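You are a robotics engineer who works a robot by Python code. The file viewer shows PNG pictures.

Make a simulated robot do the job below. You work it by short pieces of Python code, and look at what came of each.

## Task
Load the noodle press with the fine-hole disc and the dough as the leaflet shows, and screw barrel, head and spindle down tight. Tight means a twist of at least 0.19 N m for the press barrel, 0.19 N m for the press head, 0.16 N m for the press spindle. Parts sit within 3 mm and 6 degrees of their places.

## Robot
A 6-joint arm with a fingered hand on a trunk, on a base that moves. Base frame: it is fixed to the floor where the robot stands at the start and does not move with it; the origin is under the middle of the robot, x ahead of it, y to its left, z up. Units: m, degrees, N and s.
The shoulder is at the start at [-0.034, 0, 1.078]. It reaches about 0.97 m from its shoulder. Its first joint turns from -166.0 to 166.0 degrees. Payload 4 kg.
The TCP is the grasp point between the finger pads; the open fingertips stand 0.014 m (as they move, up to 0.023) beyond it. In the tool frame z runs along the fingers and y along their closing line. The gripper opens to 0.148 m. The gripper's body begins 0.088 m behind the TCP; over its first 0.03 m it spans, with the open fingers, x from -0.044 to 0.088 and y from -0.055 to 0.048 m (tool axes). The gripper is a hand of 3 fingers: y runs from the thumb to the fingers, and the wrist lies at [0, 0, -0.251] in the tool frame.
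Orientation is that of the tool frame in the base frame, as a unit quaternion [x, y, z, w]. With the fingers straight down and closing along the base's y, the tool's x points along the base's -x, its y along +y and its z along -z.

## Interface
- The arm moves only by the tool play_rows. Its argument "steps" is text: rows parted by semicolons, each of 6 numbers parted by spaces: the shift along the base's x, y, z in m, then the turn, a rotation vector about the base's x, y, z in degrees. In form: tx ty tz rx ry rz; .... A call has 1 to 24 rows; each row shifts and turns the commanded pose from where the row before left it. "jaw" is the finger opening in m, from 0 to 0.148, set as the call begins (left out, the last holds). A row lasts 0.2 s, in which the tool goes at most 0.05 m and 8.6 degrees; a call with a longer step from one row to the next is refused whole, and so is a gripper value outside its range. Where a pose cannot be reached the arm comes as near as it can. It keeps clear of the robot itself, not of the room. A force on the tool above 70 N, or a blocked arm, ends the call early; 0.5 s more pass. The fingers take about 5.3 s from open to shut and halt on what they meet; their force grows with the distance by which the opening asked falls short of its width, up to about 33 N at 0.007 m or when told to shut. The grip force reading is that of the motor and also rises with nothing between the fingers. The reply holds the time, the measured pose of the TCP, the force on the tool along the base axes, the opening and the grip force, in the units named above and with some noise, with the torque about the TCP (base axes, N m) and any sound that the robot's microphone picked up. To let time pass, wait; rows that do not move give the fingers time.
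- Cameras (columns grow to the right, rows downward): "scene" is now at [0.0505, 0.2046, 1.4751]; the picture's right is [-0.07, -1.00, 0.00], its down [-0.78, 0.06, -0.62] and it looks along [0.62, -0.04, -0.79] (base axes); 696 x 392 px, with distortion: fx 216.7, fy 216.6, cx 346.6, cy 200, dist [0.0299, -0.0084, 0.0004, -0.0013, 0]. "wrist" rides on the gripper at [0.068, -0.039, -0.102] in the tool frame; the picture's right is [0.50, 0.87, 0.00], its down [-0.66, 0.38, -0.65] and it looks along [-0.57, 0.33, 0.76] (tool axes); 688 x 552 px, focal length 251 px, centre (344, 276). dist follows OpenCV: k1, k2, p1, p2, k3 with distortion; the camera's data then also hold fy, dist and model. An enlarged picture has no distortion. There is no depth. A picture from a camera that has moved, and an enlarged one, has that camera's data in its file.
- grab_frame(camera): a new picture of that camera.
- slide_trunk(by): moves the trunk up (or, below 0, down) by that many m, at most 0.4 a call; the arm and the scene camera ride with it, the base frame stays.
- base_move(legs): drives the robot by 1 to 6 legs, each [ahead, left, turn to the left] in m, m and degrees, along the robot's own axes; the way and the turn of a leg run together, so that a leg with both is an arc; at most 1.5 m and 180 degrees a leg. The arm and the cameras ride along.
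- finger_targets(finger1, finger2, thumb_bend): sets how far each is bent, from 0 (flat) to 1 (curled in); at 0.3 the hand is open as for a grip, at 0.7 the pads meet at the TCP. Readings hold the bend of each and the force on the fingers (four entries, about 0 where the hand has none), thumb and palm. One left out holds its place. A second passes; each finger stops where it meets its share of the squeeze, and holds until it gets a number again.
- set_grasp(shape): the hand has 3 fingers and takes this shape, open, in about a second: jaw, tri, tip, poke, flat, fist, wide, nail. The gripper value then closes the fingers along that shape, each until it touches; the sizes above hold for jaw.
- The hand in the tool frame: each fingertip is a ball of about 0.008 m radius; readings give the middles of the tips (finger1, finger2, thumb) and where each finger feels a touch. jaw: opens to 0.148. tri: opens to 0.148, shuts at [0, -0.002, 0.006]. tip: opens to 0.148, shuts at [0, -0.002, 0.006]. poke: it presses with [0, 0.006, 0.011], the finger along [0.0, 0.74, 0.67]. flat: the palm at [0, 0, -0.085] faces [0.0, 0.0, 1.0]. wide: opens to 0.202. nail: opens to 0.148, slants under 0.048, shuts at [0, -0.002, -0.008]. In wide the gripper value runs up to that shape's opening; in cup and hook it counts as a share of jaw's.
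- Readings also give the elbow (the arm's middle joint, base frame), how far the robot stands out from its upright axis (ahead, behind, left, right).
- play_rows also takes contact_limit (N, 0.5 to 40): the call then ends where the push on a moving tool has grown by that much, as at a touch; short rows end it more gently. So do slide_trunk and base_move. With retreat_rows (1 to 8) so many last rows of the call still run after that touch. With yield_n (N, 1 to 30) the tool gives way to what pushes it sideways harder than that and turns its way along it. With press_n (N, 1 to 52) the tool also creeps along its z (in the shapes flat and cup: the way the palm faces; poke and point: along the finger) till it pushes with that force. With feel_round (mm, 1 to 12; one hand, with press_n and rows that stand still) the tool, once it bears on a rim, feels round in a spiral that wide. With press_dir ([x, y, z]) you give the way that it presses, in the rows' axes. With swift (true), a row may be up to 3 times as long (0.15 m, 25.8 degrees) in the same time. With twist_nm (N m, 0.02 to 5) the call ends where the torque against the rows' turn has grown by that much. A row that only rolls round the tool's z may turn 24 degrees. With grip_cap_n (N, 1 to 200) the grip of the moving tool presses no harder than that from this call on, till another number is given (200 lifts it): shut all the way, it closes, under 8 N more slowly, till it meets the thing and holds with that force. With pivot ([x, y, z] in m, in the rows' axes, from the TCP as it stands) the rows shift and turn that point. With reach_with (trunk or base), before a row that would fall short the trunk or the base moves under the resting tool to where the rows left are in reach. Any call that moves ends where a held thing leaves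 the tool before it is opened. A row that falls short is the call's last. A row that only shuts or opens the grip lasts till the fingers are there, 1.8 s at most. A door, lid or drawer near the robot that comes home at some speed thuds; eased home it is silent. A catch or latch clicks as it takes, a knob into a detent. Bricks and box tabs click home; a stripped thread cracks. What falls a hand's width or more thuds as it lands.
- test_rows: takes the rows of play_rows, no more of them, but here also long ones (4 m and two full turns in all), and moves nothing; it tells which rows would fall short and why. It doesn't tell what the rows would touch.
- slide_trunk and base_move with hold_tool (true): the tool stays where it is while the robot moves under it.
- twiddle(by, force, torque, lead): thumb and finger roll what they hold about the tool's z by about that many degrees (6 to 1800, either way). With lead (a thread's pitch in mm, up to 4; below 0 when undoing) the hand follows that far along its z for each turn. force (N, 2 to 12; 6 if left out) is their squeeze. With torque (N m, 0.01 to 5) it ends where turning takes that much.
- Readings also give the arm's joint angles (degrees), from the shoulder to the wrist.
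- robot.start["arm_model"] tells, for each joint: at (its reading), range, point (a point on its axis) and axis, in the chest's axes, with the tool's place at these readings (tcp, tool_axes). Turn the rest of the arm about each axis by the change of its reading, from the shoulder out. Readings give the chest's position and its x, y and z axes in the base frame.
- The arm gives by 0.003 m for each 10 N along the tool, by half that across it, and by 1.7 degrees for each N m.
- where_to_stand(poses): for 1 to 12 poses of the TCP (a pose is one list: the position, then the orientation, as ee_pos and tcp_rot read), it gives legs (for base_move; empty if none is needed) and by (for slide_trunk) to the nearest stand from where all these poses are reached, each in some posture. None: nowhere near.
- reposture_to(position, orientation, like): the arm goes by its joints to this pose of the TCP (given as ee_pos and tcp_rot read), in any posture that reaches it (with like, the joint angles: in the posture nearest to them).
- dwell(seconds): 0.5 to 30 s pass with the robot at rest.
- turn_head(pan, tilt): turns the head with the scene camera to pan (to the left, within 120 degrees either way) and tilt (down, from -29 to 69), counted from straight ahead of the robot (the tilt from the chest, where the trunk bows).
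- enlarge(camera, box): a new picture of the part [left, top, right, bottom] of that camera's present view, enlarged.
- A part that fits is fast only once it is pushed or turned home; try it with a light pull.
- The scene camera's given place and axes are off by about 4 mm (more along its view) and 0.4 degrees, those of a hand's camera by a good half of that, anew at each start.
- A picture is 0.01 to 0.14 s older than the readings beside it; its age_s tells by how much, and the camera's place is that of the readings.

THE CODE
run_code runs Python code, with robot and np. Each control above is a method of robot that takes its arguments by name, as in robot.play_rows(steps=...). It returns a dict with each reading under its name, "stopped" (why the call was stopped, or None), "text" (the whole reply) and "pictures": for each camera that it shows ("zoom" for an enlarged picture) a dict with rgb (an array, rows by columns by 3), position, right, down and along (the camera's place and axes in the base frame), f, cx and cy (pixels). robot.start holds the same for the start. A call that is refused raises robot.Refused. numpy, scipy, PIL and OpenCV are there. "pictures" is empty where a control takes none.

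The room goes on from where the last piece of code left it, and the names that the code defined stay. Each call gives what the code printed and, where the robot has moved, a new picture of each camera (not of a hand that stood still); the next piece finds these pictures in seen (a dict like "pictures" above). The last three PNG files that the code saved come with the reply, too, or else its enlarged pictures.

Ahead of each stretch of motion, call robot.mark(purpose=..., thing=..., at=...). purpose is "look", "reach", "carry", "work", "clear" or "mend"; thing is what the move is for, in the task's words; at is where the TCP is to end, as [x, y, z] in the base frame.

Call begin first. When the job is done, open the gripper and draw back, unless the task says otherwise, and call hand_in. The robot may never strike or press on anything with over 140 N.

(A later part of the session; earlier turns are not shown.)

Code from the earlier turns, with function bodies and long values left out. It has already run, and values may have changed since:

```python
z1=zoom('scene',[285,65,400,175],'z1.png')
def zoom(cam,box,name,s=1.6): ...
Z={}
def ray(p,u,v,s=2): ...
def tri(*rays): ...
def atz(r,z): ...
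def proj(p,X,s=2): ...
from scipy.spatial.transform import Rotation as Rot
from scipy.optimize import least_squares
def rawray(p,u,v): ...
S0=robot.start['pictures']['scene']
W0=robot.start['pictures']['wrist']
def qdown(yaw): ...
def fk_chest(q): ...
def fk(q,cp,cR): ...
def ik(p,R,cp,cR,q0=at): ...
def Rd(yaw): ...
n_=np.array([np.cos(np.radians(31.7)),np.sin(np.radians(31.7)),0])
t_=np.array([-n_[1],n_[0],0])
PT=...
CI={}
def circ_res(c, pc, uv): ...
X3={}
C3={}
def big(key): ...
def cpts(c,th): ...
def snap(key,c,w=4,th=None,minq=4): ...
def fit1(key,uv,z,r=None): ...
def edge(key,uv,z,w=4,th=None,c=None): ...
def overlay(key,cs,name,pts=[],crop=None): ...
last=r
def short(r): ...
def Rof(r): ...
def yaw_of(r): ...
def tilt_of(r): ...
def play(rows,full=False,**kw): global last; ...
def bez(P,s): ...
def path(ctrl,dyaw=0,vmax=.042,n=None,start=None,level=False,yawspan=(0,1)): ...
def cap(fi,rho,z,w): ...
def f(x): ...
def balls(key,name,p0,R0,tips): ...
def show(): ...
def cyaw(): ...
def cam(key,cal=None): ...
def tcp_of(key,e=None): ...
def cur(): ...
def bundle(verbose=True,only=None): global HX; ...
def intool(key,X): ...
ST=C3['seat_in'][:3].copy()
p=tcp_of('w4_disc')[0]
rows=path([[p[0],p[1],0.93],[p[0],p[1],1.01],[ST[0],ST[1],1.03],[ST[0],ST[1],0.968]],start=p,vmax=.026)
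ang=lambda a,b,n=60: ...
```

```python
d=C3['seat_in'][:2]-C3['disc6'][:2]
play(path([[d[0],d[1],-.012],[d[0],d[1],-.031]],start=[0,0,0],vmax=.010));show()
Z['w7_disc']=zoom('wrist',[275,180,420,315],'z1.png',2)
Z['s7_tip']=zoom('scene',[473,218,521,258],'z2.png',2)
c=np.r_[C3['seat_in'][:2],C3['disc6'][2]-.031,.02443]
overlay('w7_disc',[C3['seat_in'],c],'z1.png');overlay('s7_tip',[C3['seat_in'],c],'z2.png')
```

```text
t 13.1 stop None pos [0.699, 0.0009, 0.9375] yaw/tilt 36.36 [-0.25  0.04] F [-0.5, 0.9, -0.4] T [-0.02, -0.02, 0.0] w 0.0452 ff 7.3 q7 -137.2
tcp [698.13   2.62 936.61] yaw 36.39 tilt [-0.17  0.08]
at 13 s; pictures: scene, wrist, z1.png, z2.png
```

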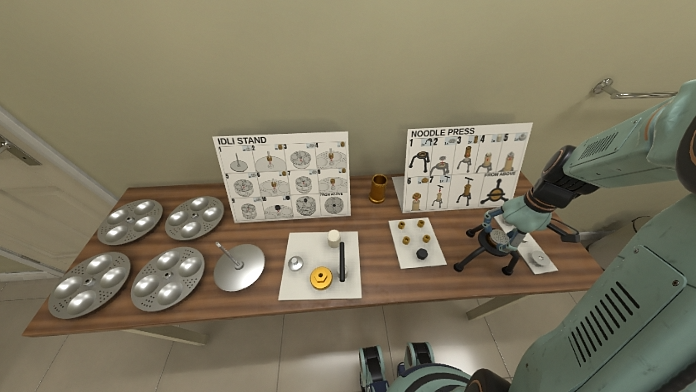

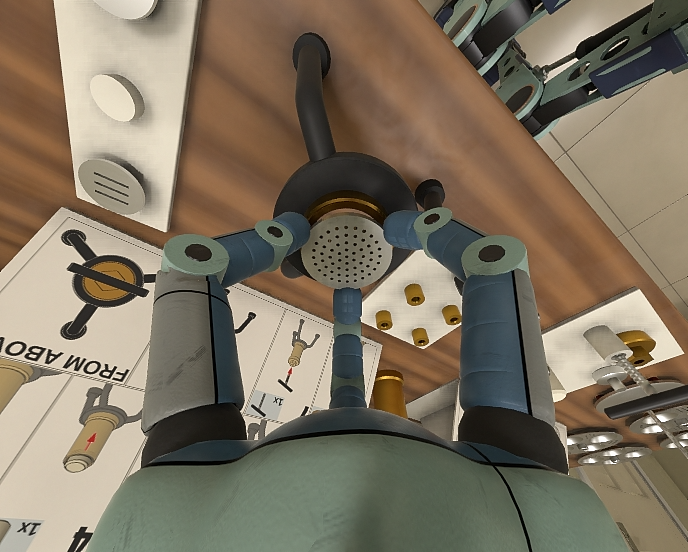

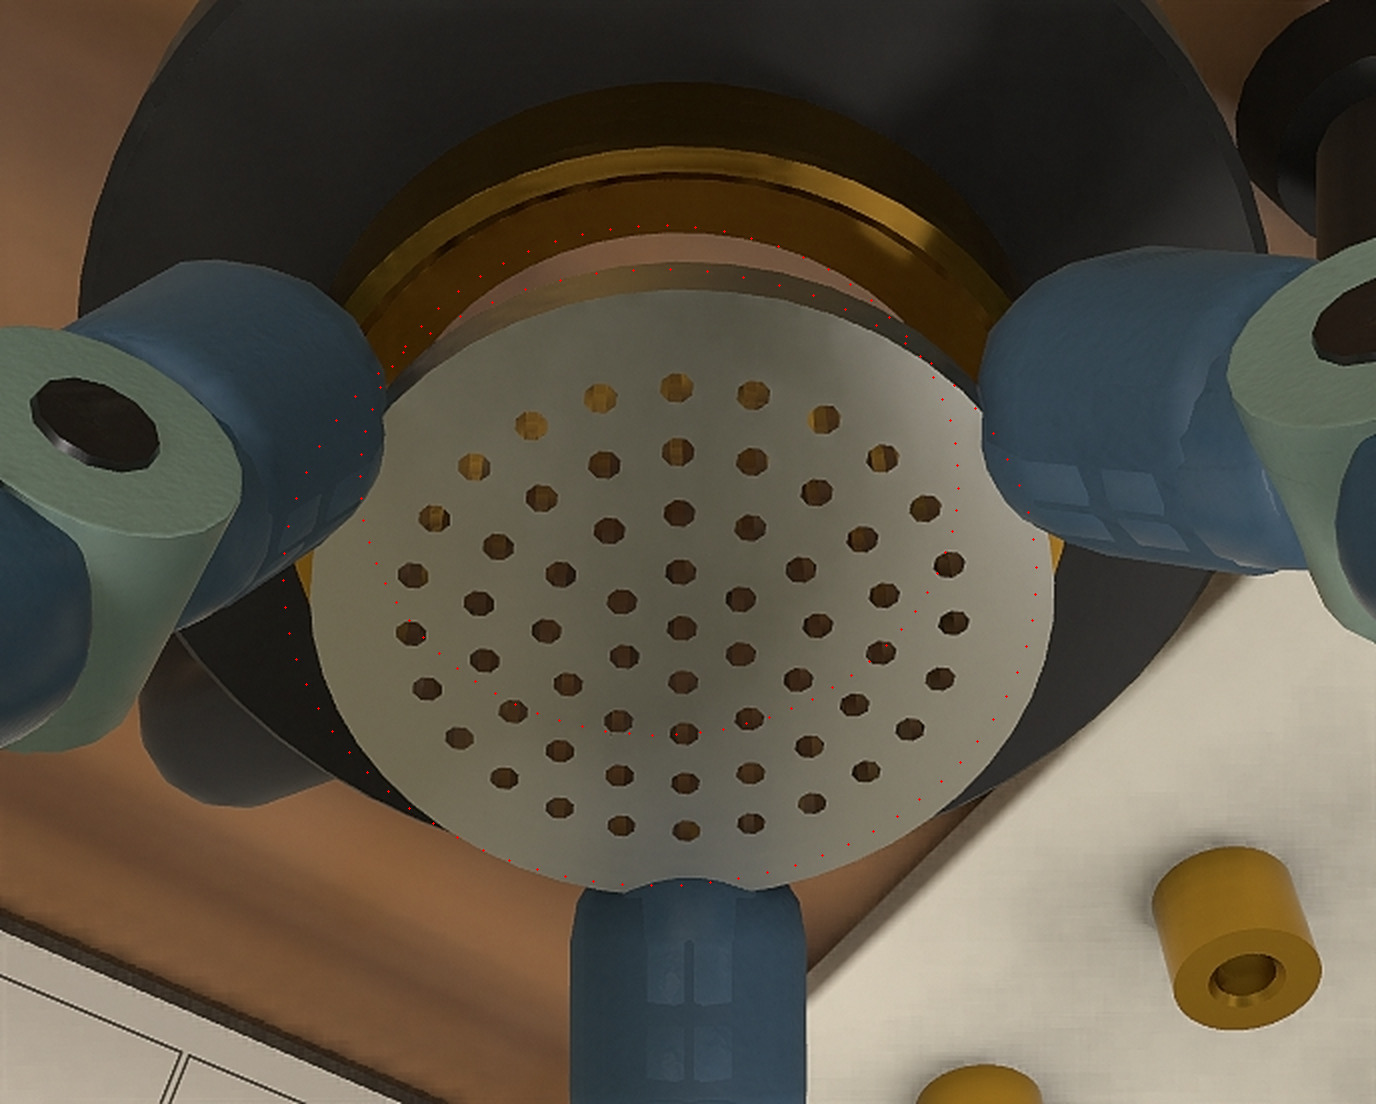

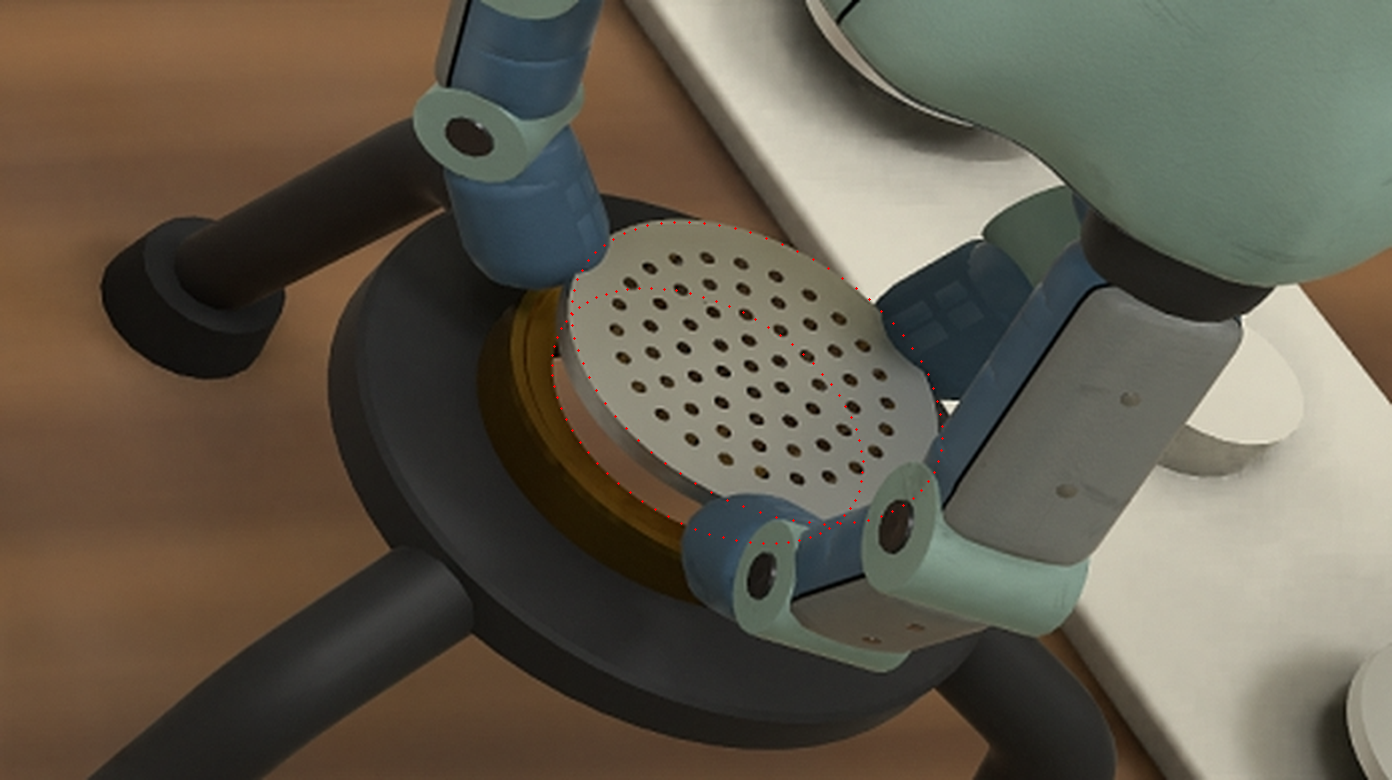

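```python
CI['seat_out']=[edge('w2_stand',[(357,560),(662,164),(1028,620),(725,1015)],.919,3)]
C3['seat_out']=np.r_[C3['seat_in'][:2],.919,.0274]
CI['seat_out'].append(edge('w6_disc',[(432,420),(690,182),(949,410),(520,245)],.919,3,th=ang(246-80,246+80)))
CI['seat_out'].append(edge('s6_tip',[(519,435),(600,362),(720,607),(590,548)],.919,3,th=ang(50,230)))
CI['seat_out'].append(edge('w7_disc',[(348,300),(680,146),(1010,297),(500,186)],.919,4,th=ang(246-52,246+52)))
CI['seat_in'].append(edge('w7_disc',[(445,330),(680,233),(905,320)],.9175,4,th=ang(246-48,246+48)))
PT['sp3'].append(('w7_disc',1247,977))
PT['d7']=[('w7_disc',681.5,628),('s7_tip',752,366)]
CI['disc7']=[edge('w7_disc',[(310,600),(683,290),(1054,600),(470,842),(900,835)],.9305,4)]
C3['disc7']=np.array([.699,0,.9305,.0244])
CI['disc7'].append(edge('s7_tip',None,.9305,5,c=c,th=np.r_[ang(-35,45),ang(90,150,30)]))
CI['seat_in'].append(edge('s7_tip',None,C3['seat_in'][2],3,th=ang(100,180),c=C3['seat_in']))
bundle(only=['w7','s7','disc7','seat_in','d7','seat_out'])
print(fit1('w7_disc',CI['disc7'][0][1],.93,r=.02443)[0],tcp_of('w7_disc'))
```

```text
w2_stand [0.699  0.0002 0.919  0.0275] 90
w6_disc [0.699  0.0004 0.919  0.0276] 60
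s6_tip [0.6992 0.     0.919  0.0275] 60
w7_disc [0.698  0.001  0.919  0.0272] 60
w7_disc [0.698  0.0009 0.9175 0.0207] 59
w7_disc [0.6981 0.0019 0.9305 0.0243] 71
s7_tip [0.6994 0.0008 0.9305 0.0243] 87
s7_tip [0.699  0.0001 0.9175 0.021 ] 57
scene [0.2238 0.2706 0.3852] [0.7946 0.6681 2.5389] sd [0.8992 1.5408 1.7473]
wrist [0.1268 0.0031 0.0033] [-1.8172 -1.3189 -2.2261] tool [ 1.2153 -2.8001 -0.8245] sd [0.0711 0.0798 0.0834] [0.3103 1.3482 1.5492]
s7 [-0.0008  0.0014 -0.0003] [-0.0058 -0.0024 -0.0042]
w7 [-0.0091 -0.008   0.0024] [-0.9728 -0.1381 -0.9792]
d7 [0.6989 0.001  0.9311] [3.5 1.5]
seat_in [698.86   0.19 917.57  20.89] [0.3 0.3 0.3 0.2 0.3 0.3 0.1]
seat_out [698.85   0.2  919.47  27.47] [0.3 0.2 0.2 0.5]
disc7 [698.86   0.88 930.99  24.41] [0.4 0.4]
hand [ 60.6805 -42.3053   8.7922  53.3512  -9.2021   8.1942] [0.  0.2 0.4 0.2 0.1 0.1]
[0.6989 0.001  0.9309 0.0244] (array([0.6987, 0.0016, 0.9373]), array([[-0.8051, -0.5932, -0.0028],
       [-0.5932,  0.8051,  0.0015],
       [ 0.0014,  0.0028, -1.    ]]))
at 13 s; pictures: none, as the robot has not moved
```

```python
play([[0,-.0007,-.0015,0,0,0]]+[[0,0,-.001,0,0,0]]*9,contact_limit=2.0,full=True);show()
Z['w8_disc']=zoom('wrist',[275,180,420,315],'z1.png',2)
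Z['s8_tip']=zoom('scene',[473,218,521,258],'z2.png',2)
```

```text
time: 14.6
ee_pos: [0.6993, 0.0011, 0.9338]
tcp_rot: [-0.312, 0.95, 0.001, -0.001]
ft_force: [-0.2, 0.0, 0.1]
wrist_torque: [0.0, 0.01, -0.02]
width: 0.0457
finger_force: 7.0
shape: jaw
bend: [0.58, 0.59, 0.57]
finger forces: [6.5, 6.5, 0.0, 0.0, 6.2, 0.0]
fingertips: [[0.0264, 0.014, 0.0062], [-0.0262, 0.0131, 0.0061], [-0.0003, -0.0311, 0.0061]]
touch: [[0.0221, 0.0112, 0.0069], [-0.0207, 0.0119, 0.0068], [0.0005, -0.0252, 0.0057]]
joint angles: [36.9, 13.1, 0.0, 116.9, 8.4, 42.8, -137.5]
elbow: [0.4441, 0.0469, 1.4161]
joints allow a turn about the tool's z of: [310.0, -30.0]
trunk travel left (down, up): [-0.23, 0.087]
robot x, y, heading: [0.3009, 0.0435, 31.5]
stands out: [0.378, 0.301, 0.34, 0.318]
chest position: [0.2475, 0.0105, 1.0824]
chest axes: [[0.8393, 0.5177, -0.166], [-0.525, 0.8511, -0.0001], [0.1413, 0.0872, 0.9861]]
head pan, tilt: [-4.1, 51.8]
stopped in row 5: the force on the tool changed by as much as was asked; the commanded pose now lies on the row's line, as far along as the tool got
tcp [699.29  -1.4  933.21] yaw 36.39 tilt [-0.19  0.01]
at 15 s; pictures: scene, wrist, z1.png, z2.png
```

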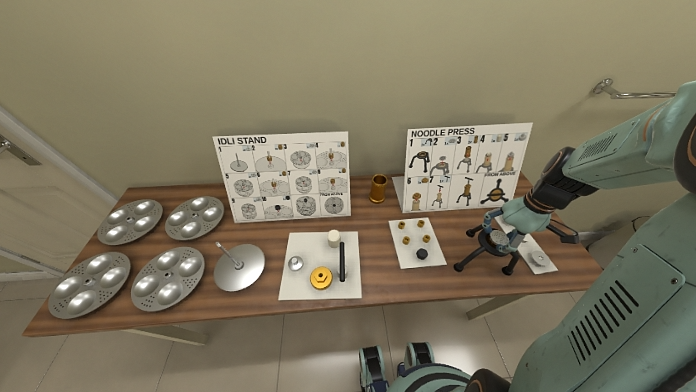

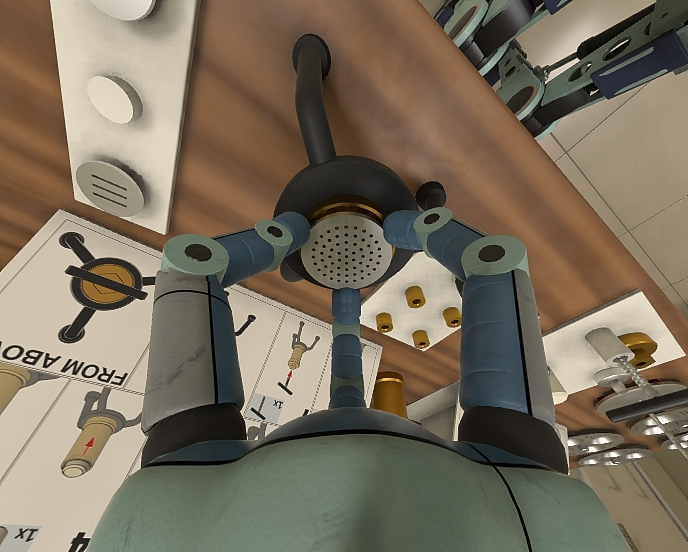

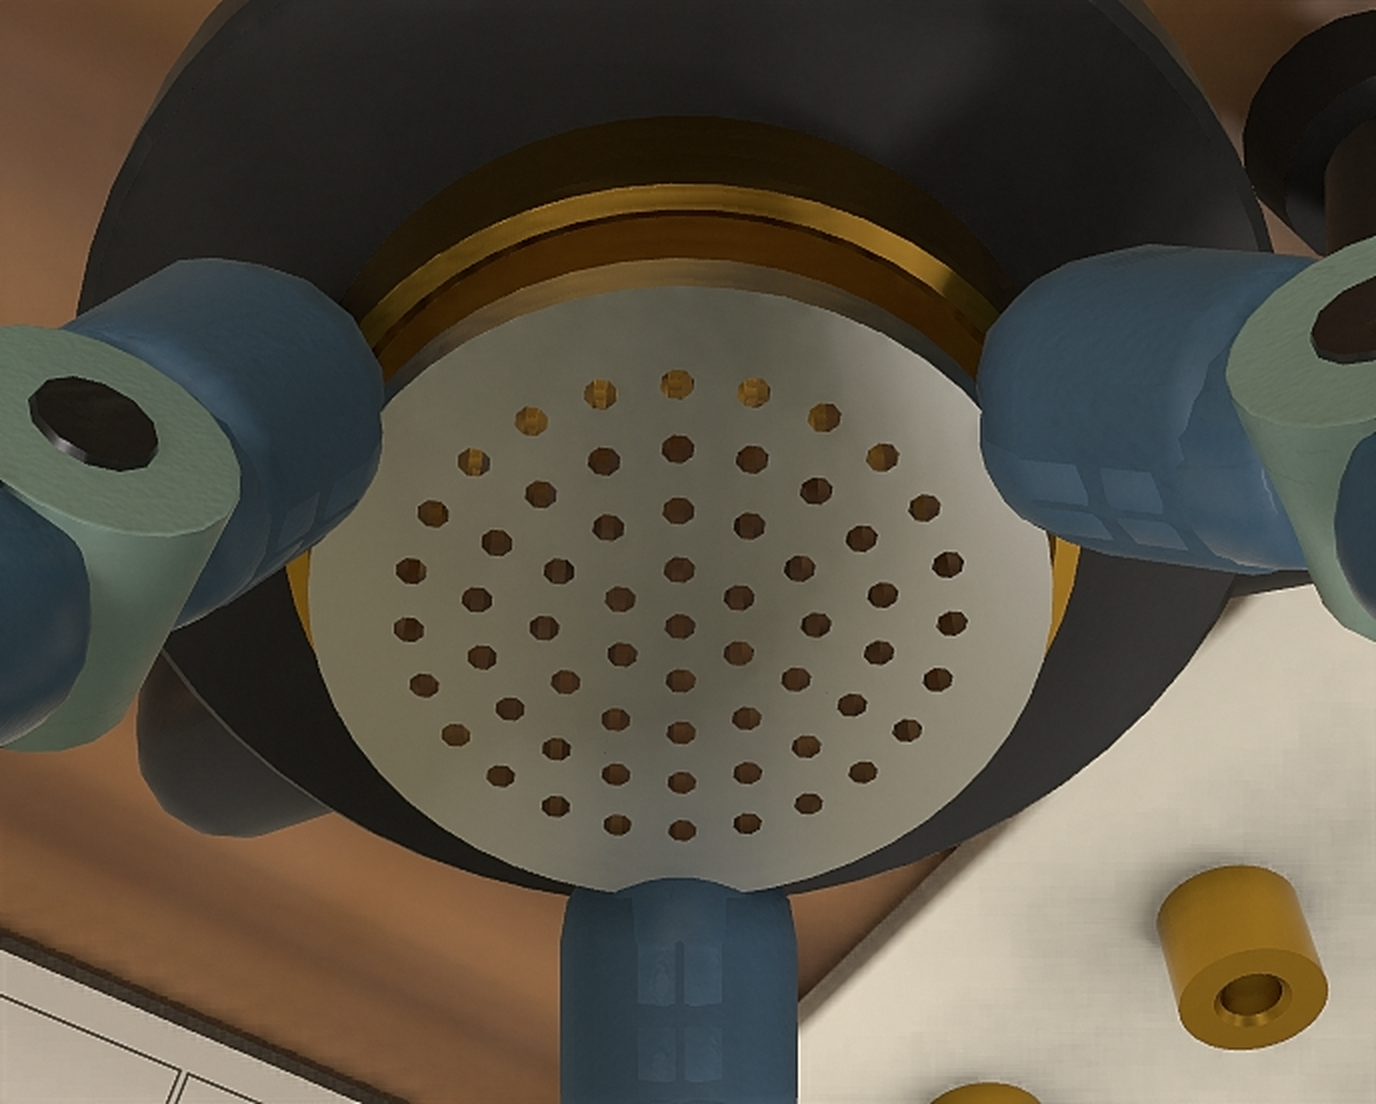

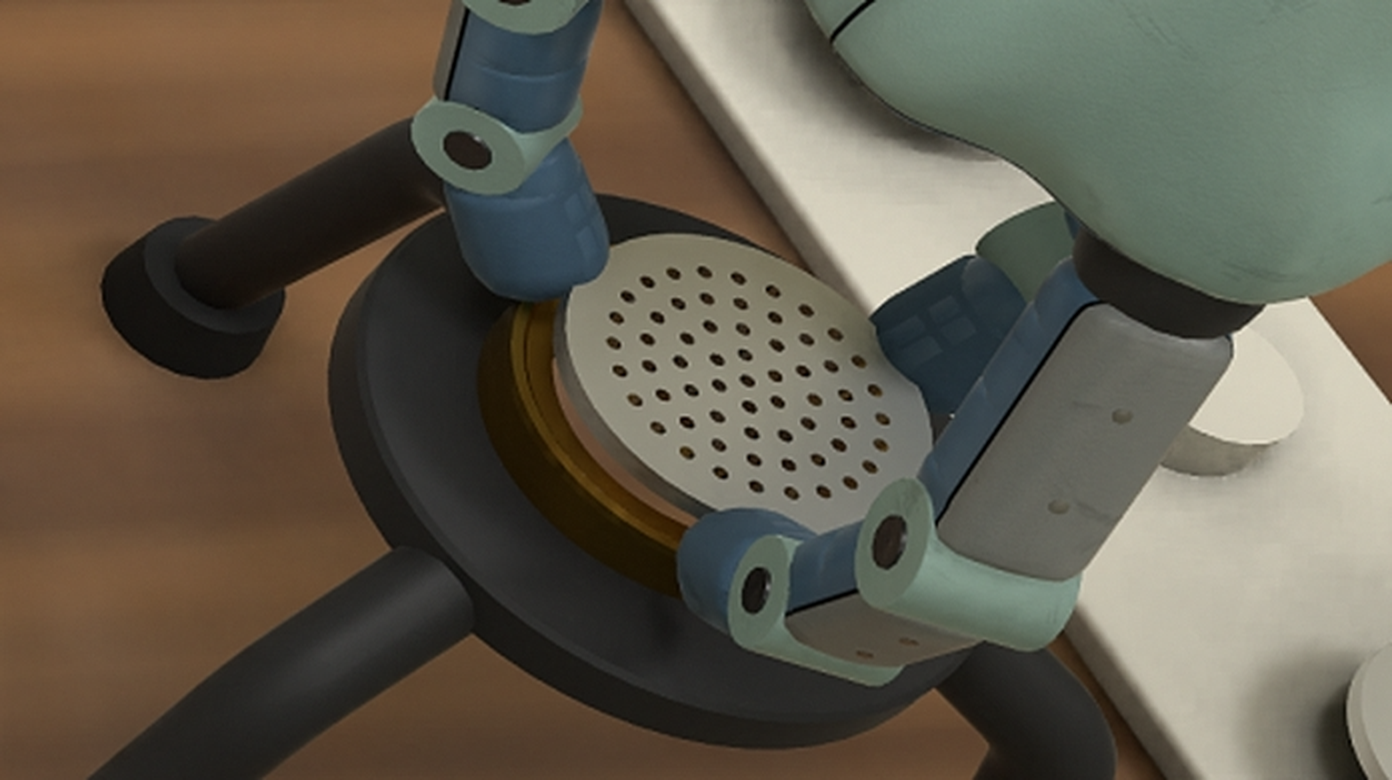

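```python
def fitN(obs,c0,r=None):
    def f(x):
        c=np.r_[x[:3],r] if r else x
        return np.concatenate([circ_res(c,cam(k),uv)*np.sqrt(8/len(uv)) for k,uv in obs])
    s=least_squares(f,c0[:3] if r else c0,x_scale=1e-3);return np.r_[s.x,r] if r else s.x
CI['seat_out'].append(edge('w8_disc',[(360,320),(685,183),(1003,315),(500,223)],.9195,5,th=ang(246-48,246+48)))
PT['sp3'].append(('w8_disc',1253,998))
CI['disc8']=[edge('w8_disc',[(308,600),(683,287),(1053,600),(470,842),(900,835)],.9275,4)]
C3['disc8']=np.array([.6989,0.0002,.9275,.0244])
CI['disc8'].append(edge('s8_tip',None,.9275,5,c=C3['disc8'],th=np.r_[ang(-35,45),ang(90,150,30)]))
CI['seat_in'].append(edge('s8_tip',None,C3['seat_in'][2],3,th=ang(115,170),c=C3['seat_in']))
PT.pop('d7')
bundle(only=['w8','s8','disc8','seat_in','seat_out'])
print(fit1('w8_disc',CI['disc8'][0][1],.93,r=.02443)[0],tcp_of('w8_disc')[0])
```

```text
w8_disc [ 0.6992 -0.0024  0.9195  0.0272] 59
w8_disc [ 0.6993 -0.0026  0.9275  0.0243] 61
s8_tip [0.6991 0.     0.9275 0.0242] 88
s8_tip [0.6988 0.0002 0.9176 0.0209] 60
scene [0.2382 0.3349 0.3241] [0.1003 1.2776 2.8626] sd [0.8842 1.5287 1.7422]
wrist [ 0.1668 -0.047  -0.045 ] [-1.6375 -1.118  -2.2274] tool [ 1.1741 -2.5688 -0.9566] sd [0.0685 0.0768 0.0821] [0.3048 1.341  1.5419]
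s8 [-0.0009  0.0051 -0.0027] [-0.0295  0.0156 -0.0259]
w8 [-0.0406  0.0124  0.0207] [1.1257 1.2962 0.518 ]
seat_in [698.95   0.   917.47  20.89] [0.2 0.3 0.3 0.2 0.3 0.3 0.1 0.1]
seat_out [698.95   0.01 919.35  27.47] [0.3 0.2 0.2 0.4 0.3]
disc8 [698.89  -0.49 927.64  24.45] [0.7 0.7]
hand [ 60.6859 -42.458    8.7852  53.3539  -9.358    8.1723] [0.2 0.4 0.3 0.2 0.1 0.1]
[ 0.6989 -0.0006  0.9278  0.0244] [0.6988 0.0003 0.9337]
at 15 s; pictures: none, as the robot has not moved
```

```python
play([[0,.0003,0,0,0,0]])
robot.mark(purpose="clear",thing="fine-hole disc",at=[0.699,0.0,0.99])
play([[0,0,0,0,0,0]],jaw=0.060,full=False)
Z['w9_disc']=zoom('wrist',[275,180,420,315],'z1.png',2)
Z['s9_tip']=zoom('scene',[473,218,521,258],'z2.png',2)
c=np.r_[C3['seat_in'][:2],C3['seat_in'][2]+.0035,.02443];overlay('s9_tip',[c],'z2.png')
```

```text
t 15.1 stop None pos [0.6988, 0.0009, 0.9341] yaw/tilt 36.36 [-0.14  0.07] F [0.0, -0.7, 0.0] T [0.0, 0.0, 0.02] w 0.0458 ff 7.4 q7 -137.5
t 16.1 stop None pos [0.6989, 0.0009, 0.9339] yaw/tilt 36.36 [-0.25  0.04] F [-1.0, -1.3, 0.5] T [0.02, 0.01, -0.03] w 0.061 ff 0.1 q7 -137.4
at 16 s; pictures: scene, wrist, z1.png, z2.png
```

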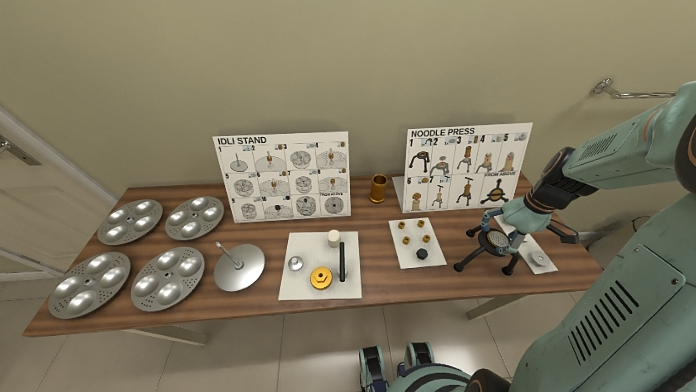

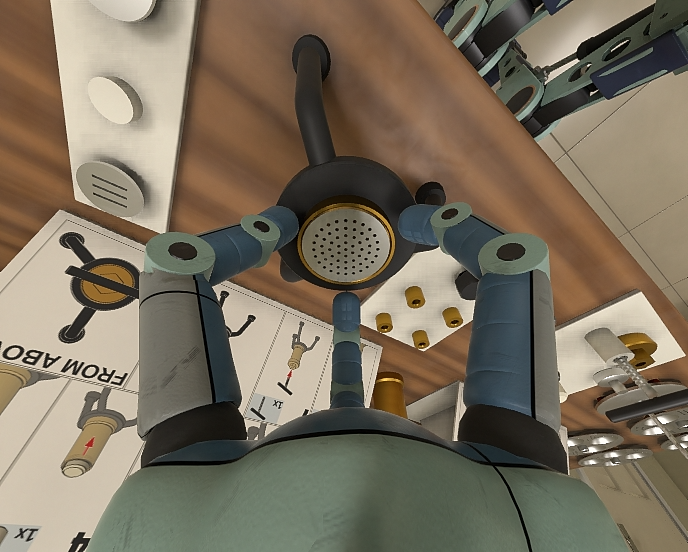

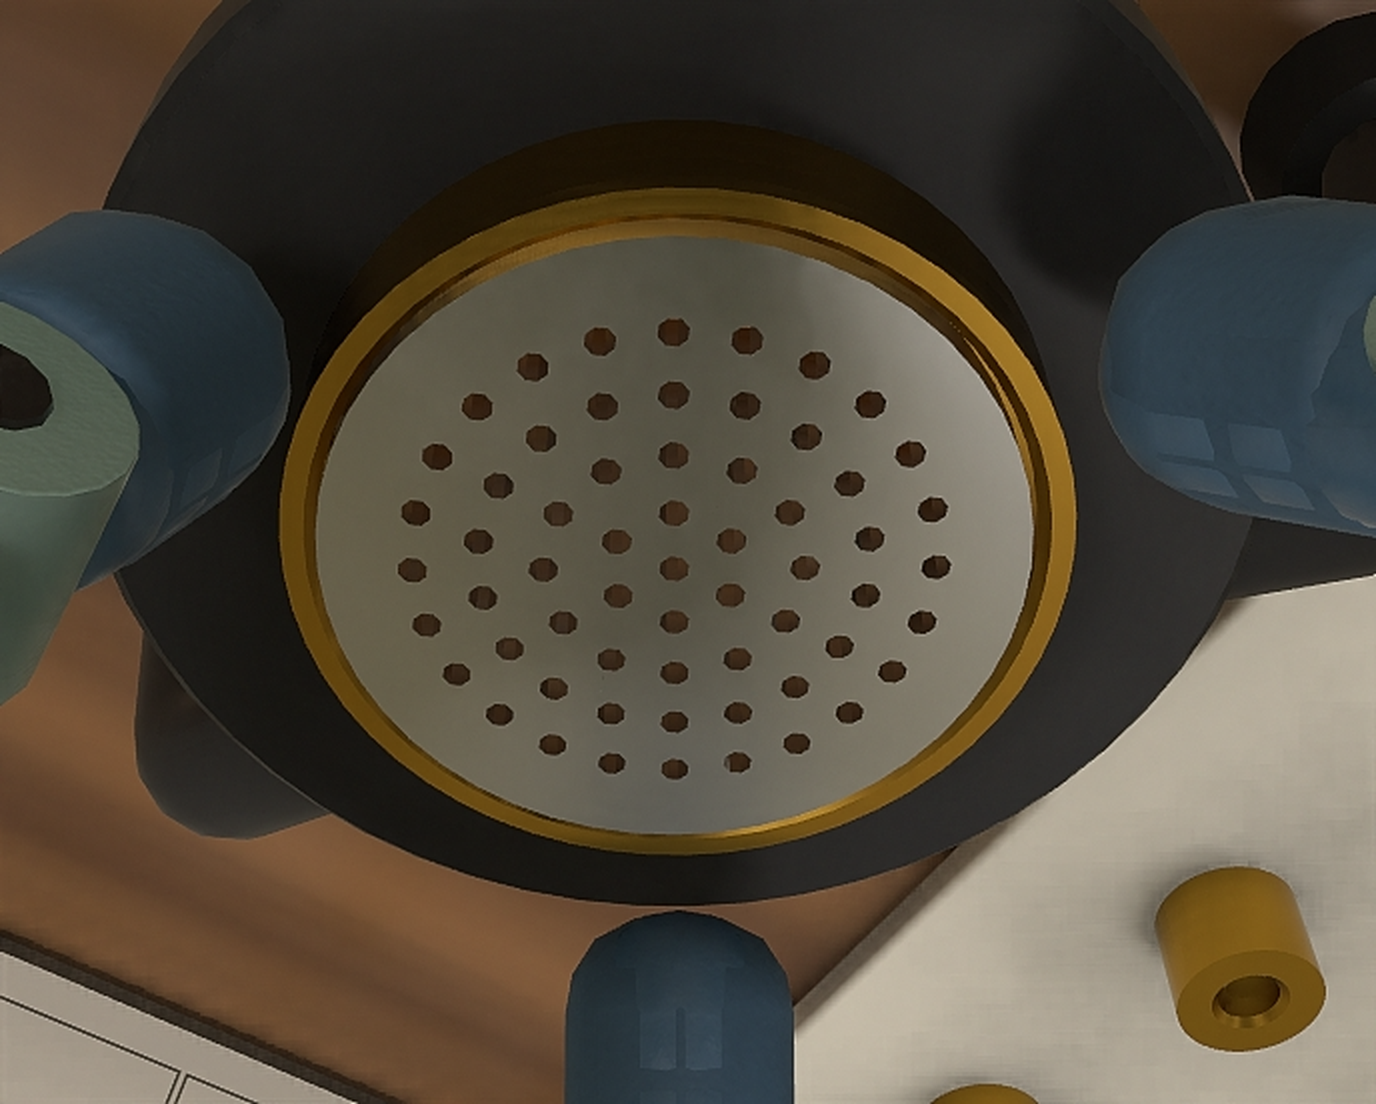

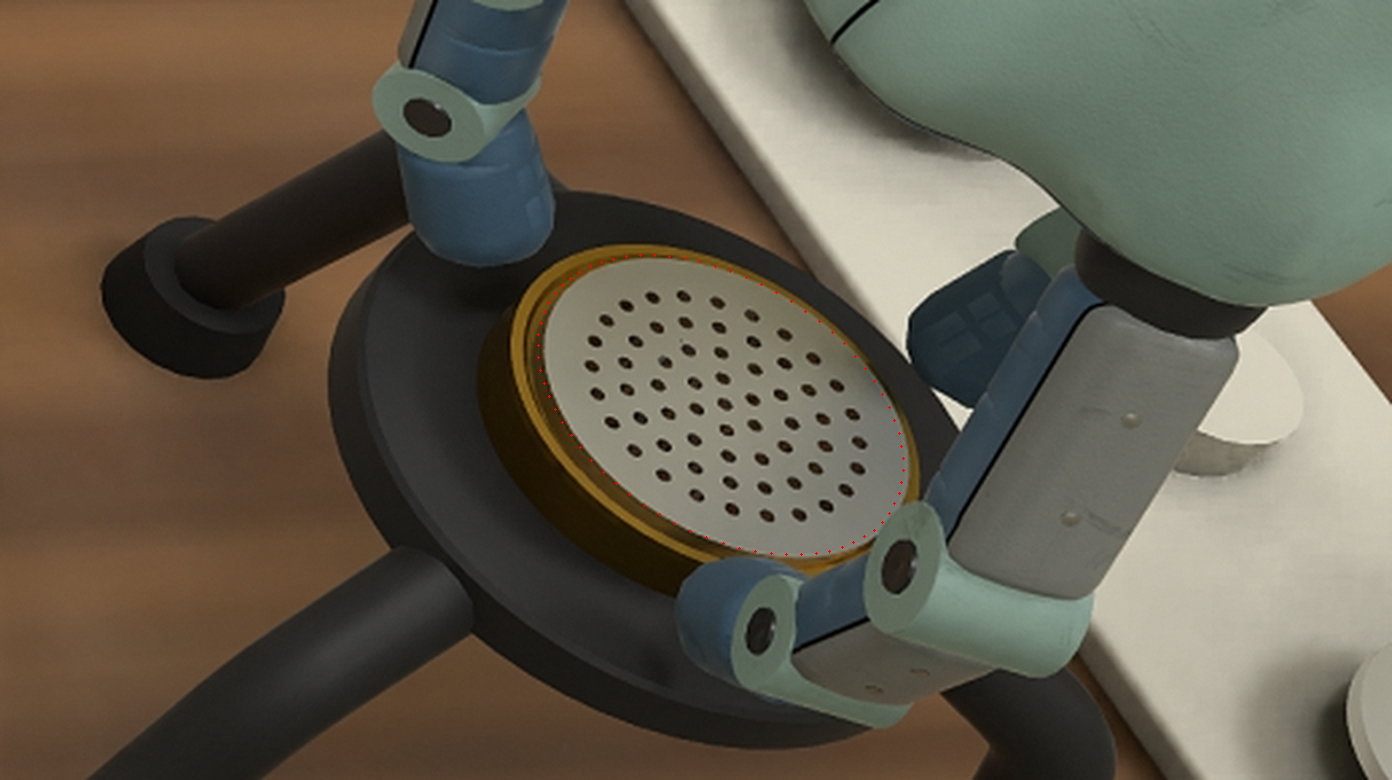

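```python
CI['seat_out'].append(edge('w9_disc',[(279,525),(680,187),(1077,520),(680,855)],.9195,4))
CI['seat_out'].append(edge('s9_tip',None,C3['seat_out'][2],3,c=C3['seat_out'],th=ang(-130,165,80)))
PT['sp3'].append(('w9_disc',1250.5,1000))
CI['disc9']=[edge('w9_disc',[(316,540),(675,237),(1033,540),(675,834)],.921,4)]
C3['disc9']=np.array([.699,0,.921,.0244])
CI['disc9'].append(edge('s9_tip',None,.921,5,c=C3['disc9']))
for k in ['disc6','disc7','disc8']: CI.pop(k)
bundle(only=['w9','disc9','seat_in','seat_out','bar_in','leafc'])
def tiltfit(obs,c0,r=None):
    def f(x):
        Rr=Rot.from_rotvec([x[4],x[5],0]).as_matrix();out=[]
        for k,uv in obs:
            pc=cam(k)
            for a in ['right','down','along']: pc[a]=Rr.T@pc[a]
            pc['position']=x[:3]+Rr.T@(pc['position']-x[:3])
            out.append(circ_res(x[:4],pc,uv))
        if r: out.append([(x[3]-r)*1e6])
        return np.concatenate(out)
    s=least_squares(f,np.r_[c0,0,0],x_scale=1e-3);print('circle',s.x[:4]*1e3,'rot',np.degrees(s.x[4:]),'rms',np.sqrt(np.mean(s.fun**2)));return s.x
tiltfit(CI['disc9'],C3['disc9']);tiltfit(CI['seat_out'],C3['seat_out'])
# plate top, barrel profile
def zr(obs,xy,z0,r0,fixr=False):
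    def f(x): return np.concatenate([circ_res(np.r_[xy,x[0],r0 if fixr else x[1]],cam(k),np.array(uv,float)) for k,uv in obs])
    s=least_squares(f,[z0,r0],x_scale=1e-3);return np.round(s.x*1e3,1),np.round(s.fun,1)
print('collar foot',zr([('w9_disc',[(680,120),(400,237),(960,236)]),('s9_tip',[(479,375),(590,545)])],C3['seat_in'][:2],.91,.0275))
B=C3['bar_in']
print('bar bottom',zr([('s_bar',[(668,671),(822,570),(570,635)]),('w6_bar',[(600,638),(680,665)]),('w_bar',[(760,651),(665,683),(825,675)])],B[:2],.8,.031))
print('bar collar top',zr([('s_bar',[(660,633),(780,588),(560,598)]),('w6_bar',[(600,677),(680,700)]),('w_bar',[(770,684)])],B[:2],.815,.031))
print('bar cone top',zr([('s_bar',[(660,610),(760,573),(570,582)]),('w6_bar',[(600,693),(670,712)]),('w_bar',[(770,698)])],B[:2],.82,.028))
S1=seen['scene'];Z['s9_full']=S1
Z['s9_leaf']=zoom('scene',[320,115,450,225],'z1.png',2)
```

```text
w9_disc [ 0.6992 -0.0022  0.9195  0.0272] 90
s9_tip [0.6989 0.0001 0.9194 0.0274] 73
w9_disc [ 0.6992 -0.0028  0.921   0.0243] 90
s9_tip [ 0.6989 -0.0007  0.921   0.0244] 87
scene [0.2236 0.3235 0.3402] [0.3013 1.027  2.705 ] sd [0.8698 1.5172 1.7348]
wrist [ 0.144  -0.0384 -0.0336] [-1.6299 -1.2151 -2.1578] tool [ 1.2023 -2.5763 -0.8405] sd [0.0681 0.077  0.0826] [0.3067 1.3386 1.5373]
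w9 [-0.0215  0.0121 -0.0044] [0.93   1.2849 0.179 ]
leafc [0.7511 0.2715 0.8042] [1.2 0.9 0.8 2.6]
seat_in [699.05  -0.17 917.32  20.89] [0.2 0.3 0.3 0.3 0.3 0.3 0.1 0.1]
bar_in [780.7  387.19 902.19  23.36] [0.4 0.6 0.5 0.6]
seat_out [699.05  -0.17 919.18  27.46] [0.4 0.2 0.2 0.4 0.3 0.3 0.4]
disc9 [698.99  -0.9  920.9   24.43] [0.3 0.3]
hand [ 60.6951 -42.3976   8.7923  53.3683  -9.2971   8.1808] [0.1 0.3 0.3 0.1 0.  0. ]
circle [698.9987  -0.903  920.8972  24.4339] rot [0.0668 0.0495] rms 0.3059380947288603
circle [699.0492  -0.1708 919.1805  27.4578] rot [0.0266 0.0342] rms 0.31562194718894315
collar foot (array([909.6,  27.3]), array([-6. ,  4.2,  0.2, -0.1,  4.6]))
bar bottom (array([798.8,  31.9]), array([-1.8, -1.2, -1.2,  1.2,  1.4, -0.6,  0.6,  3. ]))
bar collar top (array([811.5,  32. ]), array([-2.2, -0.5, -0.7,  1.1,  3.6, -0.8]))
bar cone top (array([815. ,  28.5]), array([-0.7,  2.1, -1.7, -0.6,  1.9, -1.4]))
at 16 s; pictures: z1.png
```

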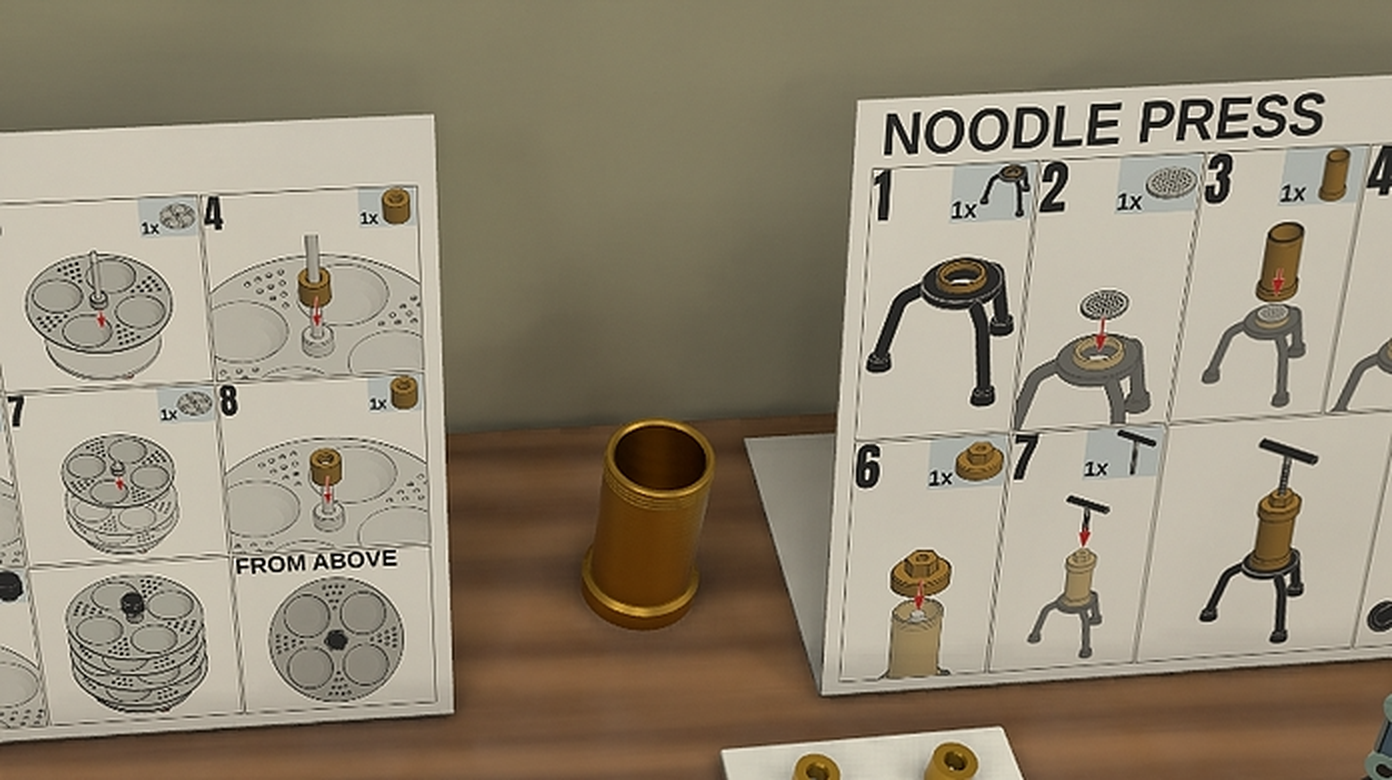

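```python
Z['s_l1']=z1
ab=lambda X:np.array([X[:3]@n_,X[:3]@t_,X[2]])
X,e=tri(ray(cam('s_l1'),164*2+1,120*2+1),ray(cam('s9_leaf'),858,100));print('noodle top',ab(X),e);LT=X
print('noodle bottom',ab(X3['leafc']));print('noodle back',ab(atz(ray(cam('s9_leaf'),744,438),.8)))
Z['s_full']=S0
X,e=tri(rawray(cam('s_full'),239,115),ray(cam('s9_leaf'),434,114));print('idli top',ab(X),e)
print('idli bottom',ab(atz(ray(cam('s9_leaf'),454,712),.804)))
print('table back',ab(atz(ray(cam('s9_leaf'),550,429),.799)))
print('barrel',ab(B),'stand',ab(C3['seat_in']))
print('wall at floor',ab(atz(rawray(W0,400,254),0)))
cp=np.array(last['chest position']);cR=np.array(last['chest axes']).T
for y in (0,30,60):
    print(y,ik(np.r_[B[:2],.87],Rd(y),cp,cR)[0],ik(np.r_[.699,0,.99],Rd(y),cp,cR)[0])
```

```text
noodle top [ 0.9329 -0.165   1.0624] [np.float64(0.00017756361848096522), np.float64(0.0001775636184810223)]
noodle bottom [ 0.7817 -0.1637  0.8042]
noodle back [ 0.9749 -0.164   0.8   ]
idli top [0.9428 0.0299 1.0589] [np.float64(0.00018819275994343246), np.float64(0.00018819275994351798)]
idli bottom [0.7853 0.0311 0.804 ]
table back [ 0.9929 -0.0473  0.799 ]
barrel [ 0.8677 -0.0808  0.9022] stand [ 0.5947 -0.3675  0.9173]
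wall at floor [ 1.0018 -0.0406  0.    ]
0 [ -3.8477  41.6371   0.      72.852   -0.7722  55.9667 -54.1064] [  37.7874    7.4725    0.      113.8874    7.493    51.2899 -100.4347]
30 [ -3.8474  41.6368   0.      72.8525  -0.7722  55.9665 -84.1068] [  37.788     7.4728    0.      113.8871    7.4931   51.29   -130.4354]
60 [  -3.847    41.6369    0.       72.8522   -0.7721   55.9666 -114.1073] [  37.7884    7.4732    0.      113.8865    7.4932   51.2902 -160.4358]
at 16 s; pictures: none, as the robot has not moved
```

```python
AB=lambda a,b,z:a*n_+b*t_+np.array([0,0,z])
p=tcp_of('w9_disc')[0];print(p)
B=C3['bar_in'].copy()
rows=path([[p[0],p[1],1.02],AB(.62,-.12,1.02),AB(.74,-.075,1.02),[B[0],B[1],1.0],[B[0],B[1],.94]],start=p,dyaw=-20-36.4,vmax=.04)
for q in np.cumsum(rows,0): print(ab(q[:3]+p),q[5])
robot.mark(purpose="reach",thing="press barrel",at=[B[0],B[1],0.867])
play(rows,jaw=0.072);show()
Z['w10_bar']=zoom('wrist',[265,140,430,325],'z1.png',2)
overlay('w10_bar',[B,np.r_[B[:2],.799,.032]],'z1.png')
Z['s10_bar']=zoom('scene',[325,115,435,215],'z2.png',2)
```

```text
[ 0.6985 -0.0001  0.9341]
[ 0.5945 -0.365   0.9464] -1.4461538461538461
[ 0.5967 -0.3502  0.9664] -4.338461538461539
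[ 0.6036 -0.3183  0.9849] -8.676923076923078
[ 0.6139 -0.2838  0.9963] -13.015384615384615
[ 0.6272 -0.2493  1.0038] -17.353846153846156
[ 0.644  -0.2158  1.0086] -21.692307692307693
[ 0.6644 -0.1841  1.0113] -26.03076923076923
[ 0.6886 -0.1552  1.012 ] -30.369230769230768
[ 0.7167 -0.1301  1.0106] -34.70769230769231
[ 0.7482 -0.1097  1.0069] -39.04615384615384
[ 0.7822 -0.0947  1.0003] -43.38461538461539
[ 0.8172 -0.0852  0.9897] -47.723076923076924
[ 0.85   -0.0811  0.9719] -52.06153846153846
[ 0.8654 -0.0807  0.9523] -54.95384615384615
[ 0.8677 -0.0808  0.94  ] -56.4
t 19.6 stop None pos [0.7806, 0.3874, 0.9383] yaw/tilt -19.81 [0.02 0.11] F [0.8, 0.0, 0.1] T [0.02, 0.0, -0.04] w 0.0713 ff 0.1 q7 -34.4
tcp [779.35 388.06 939.36] yaw -19.74 tilt [0.09 0.13]
at 20 s; pictures: scene, wrist, z1.png, z2.png
```

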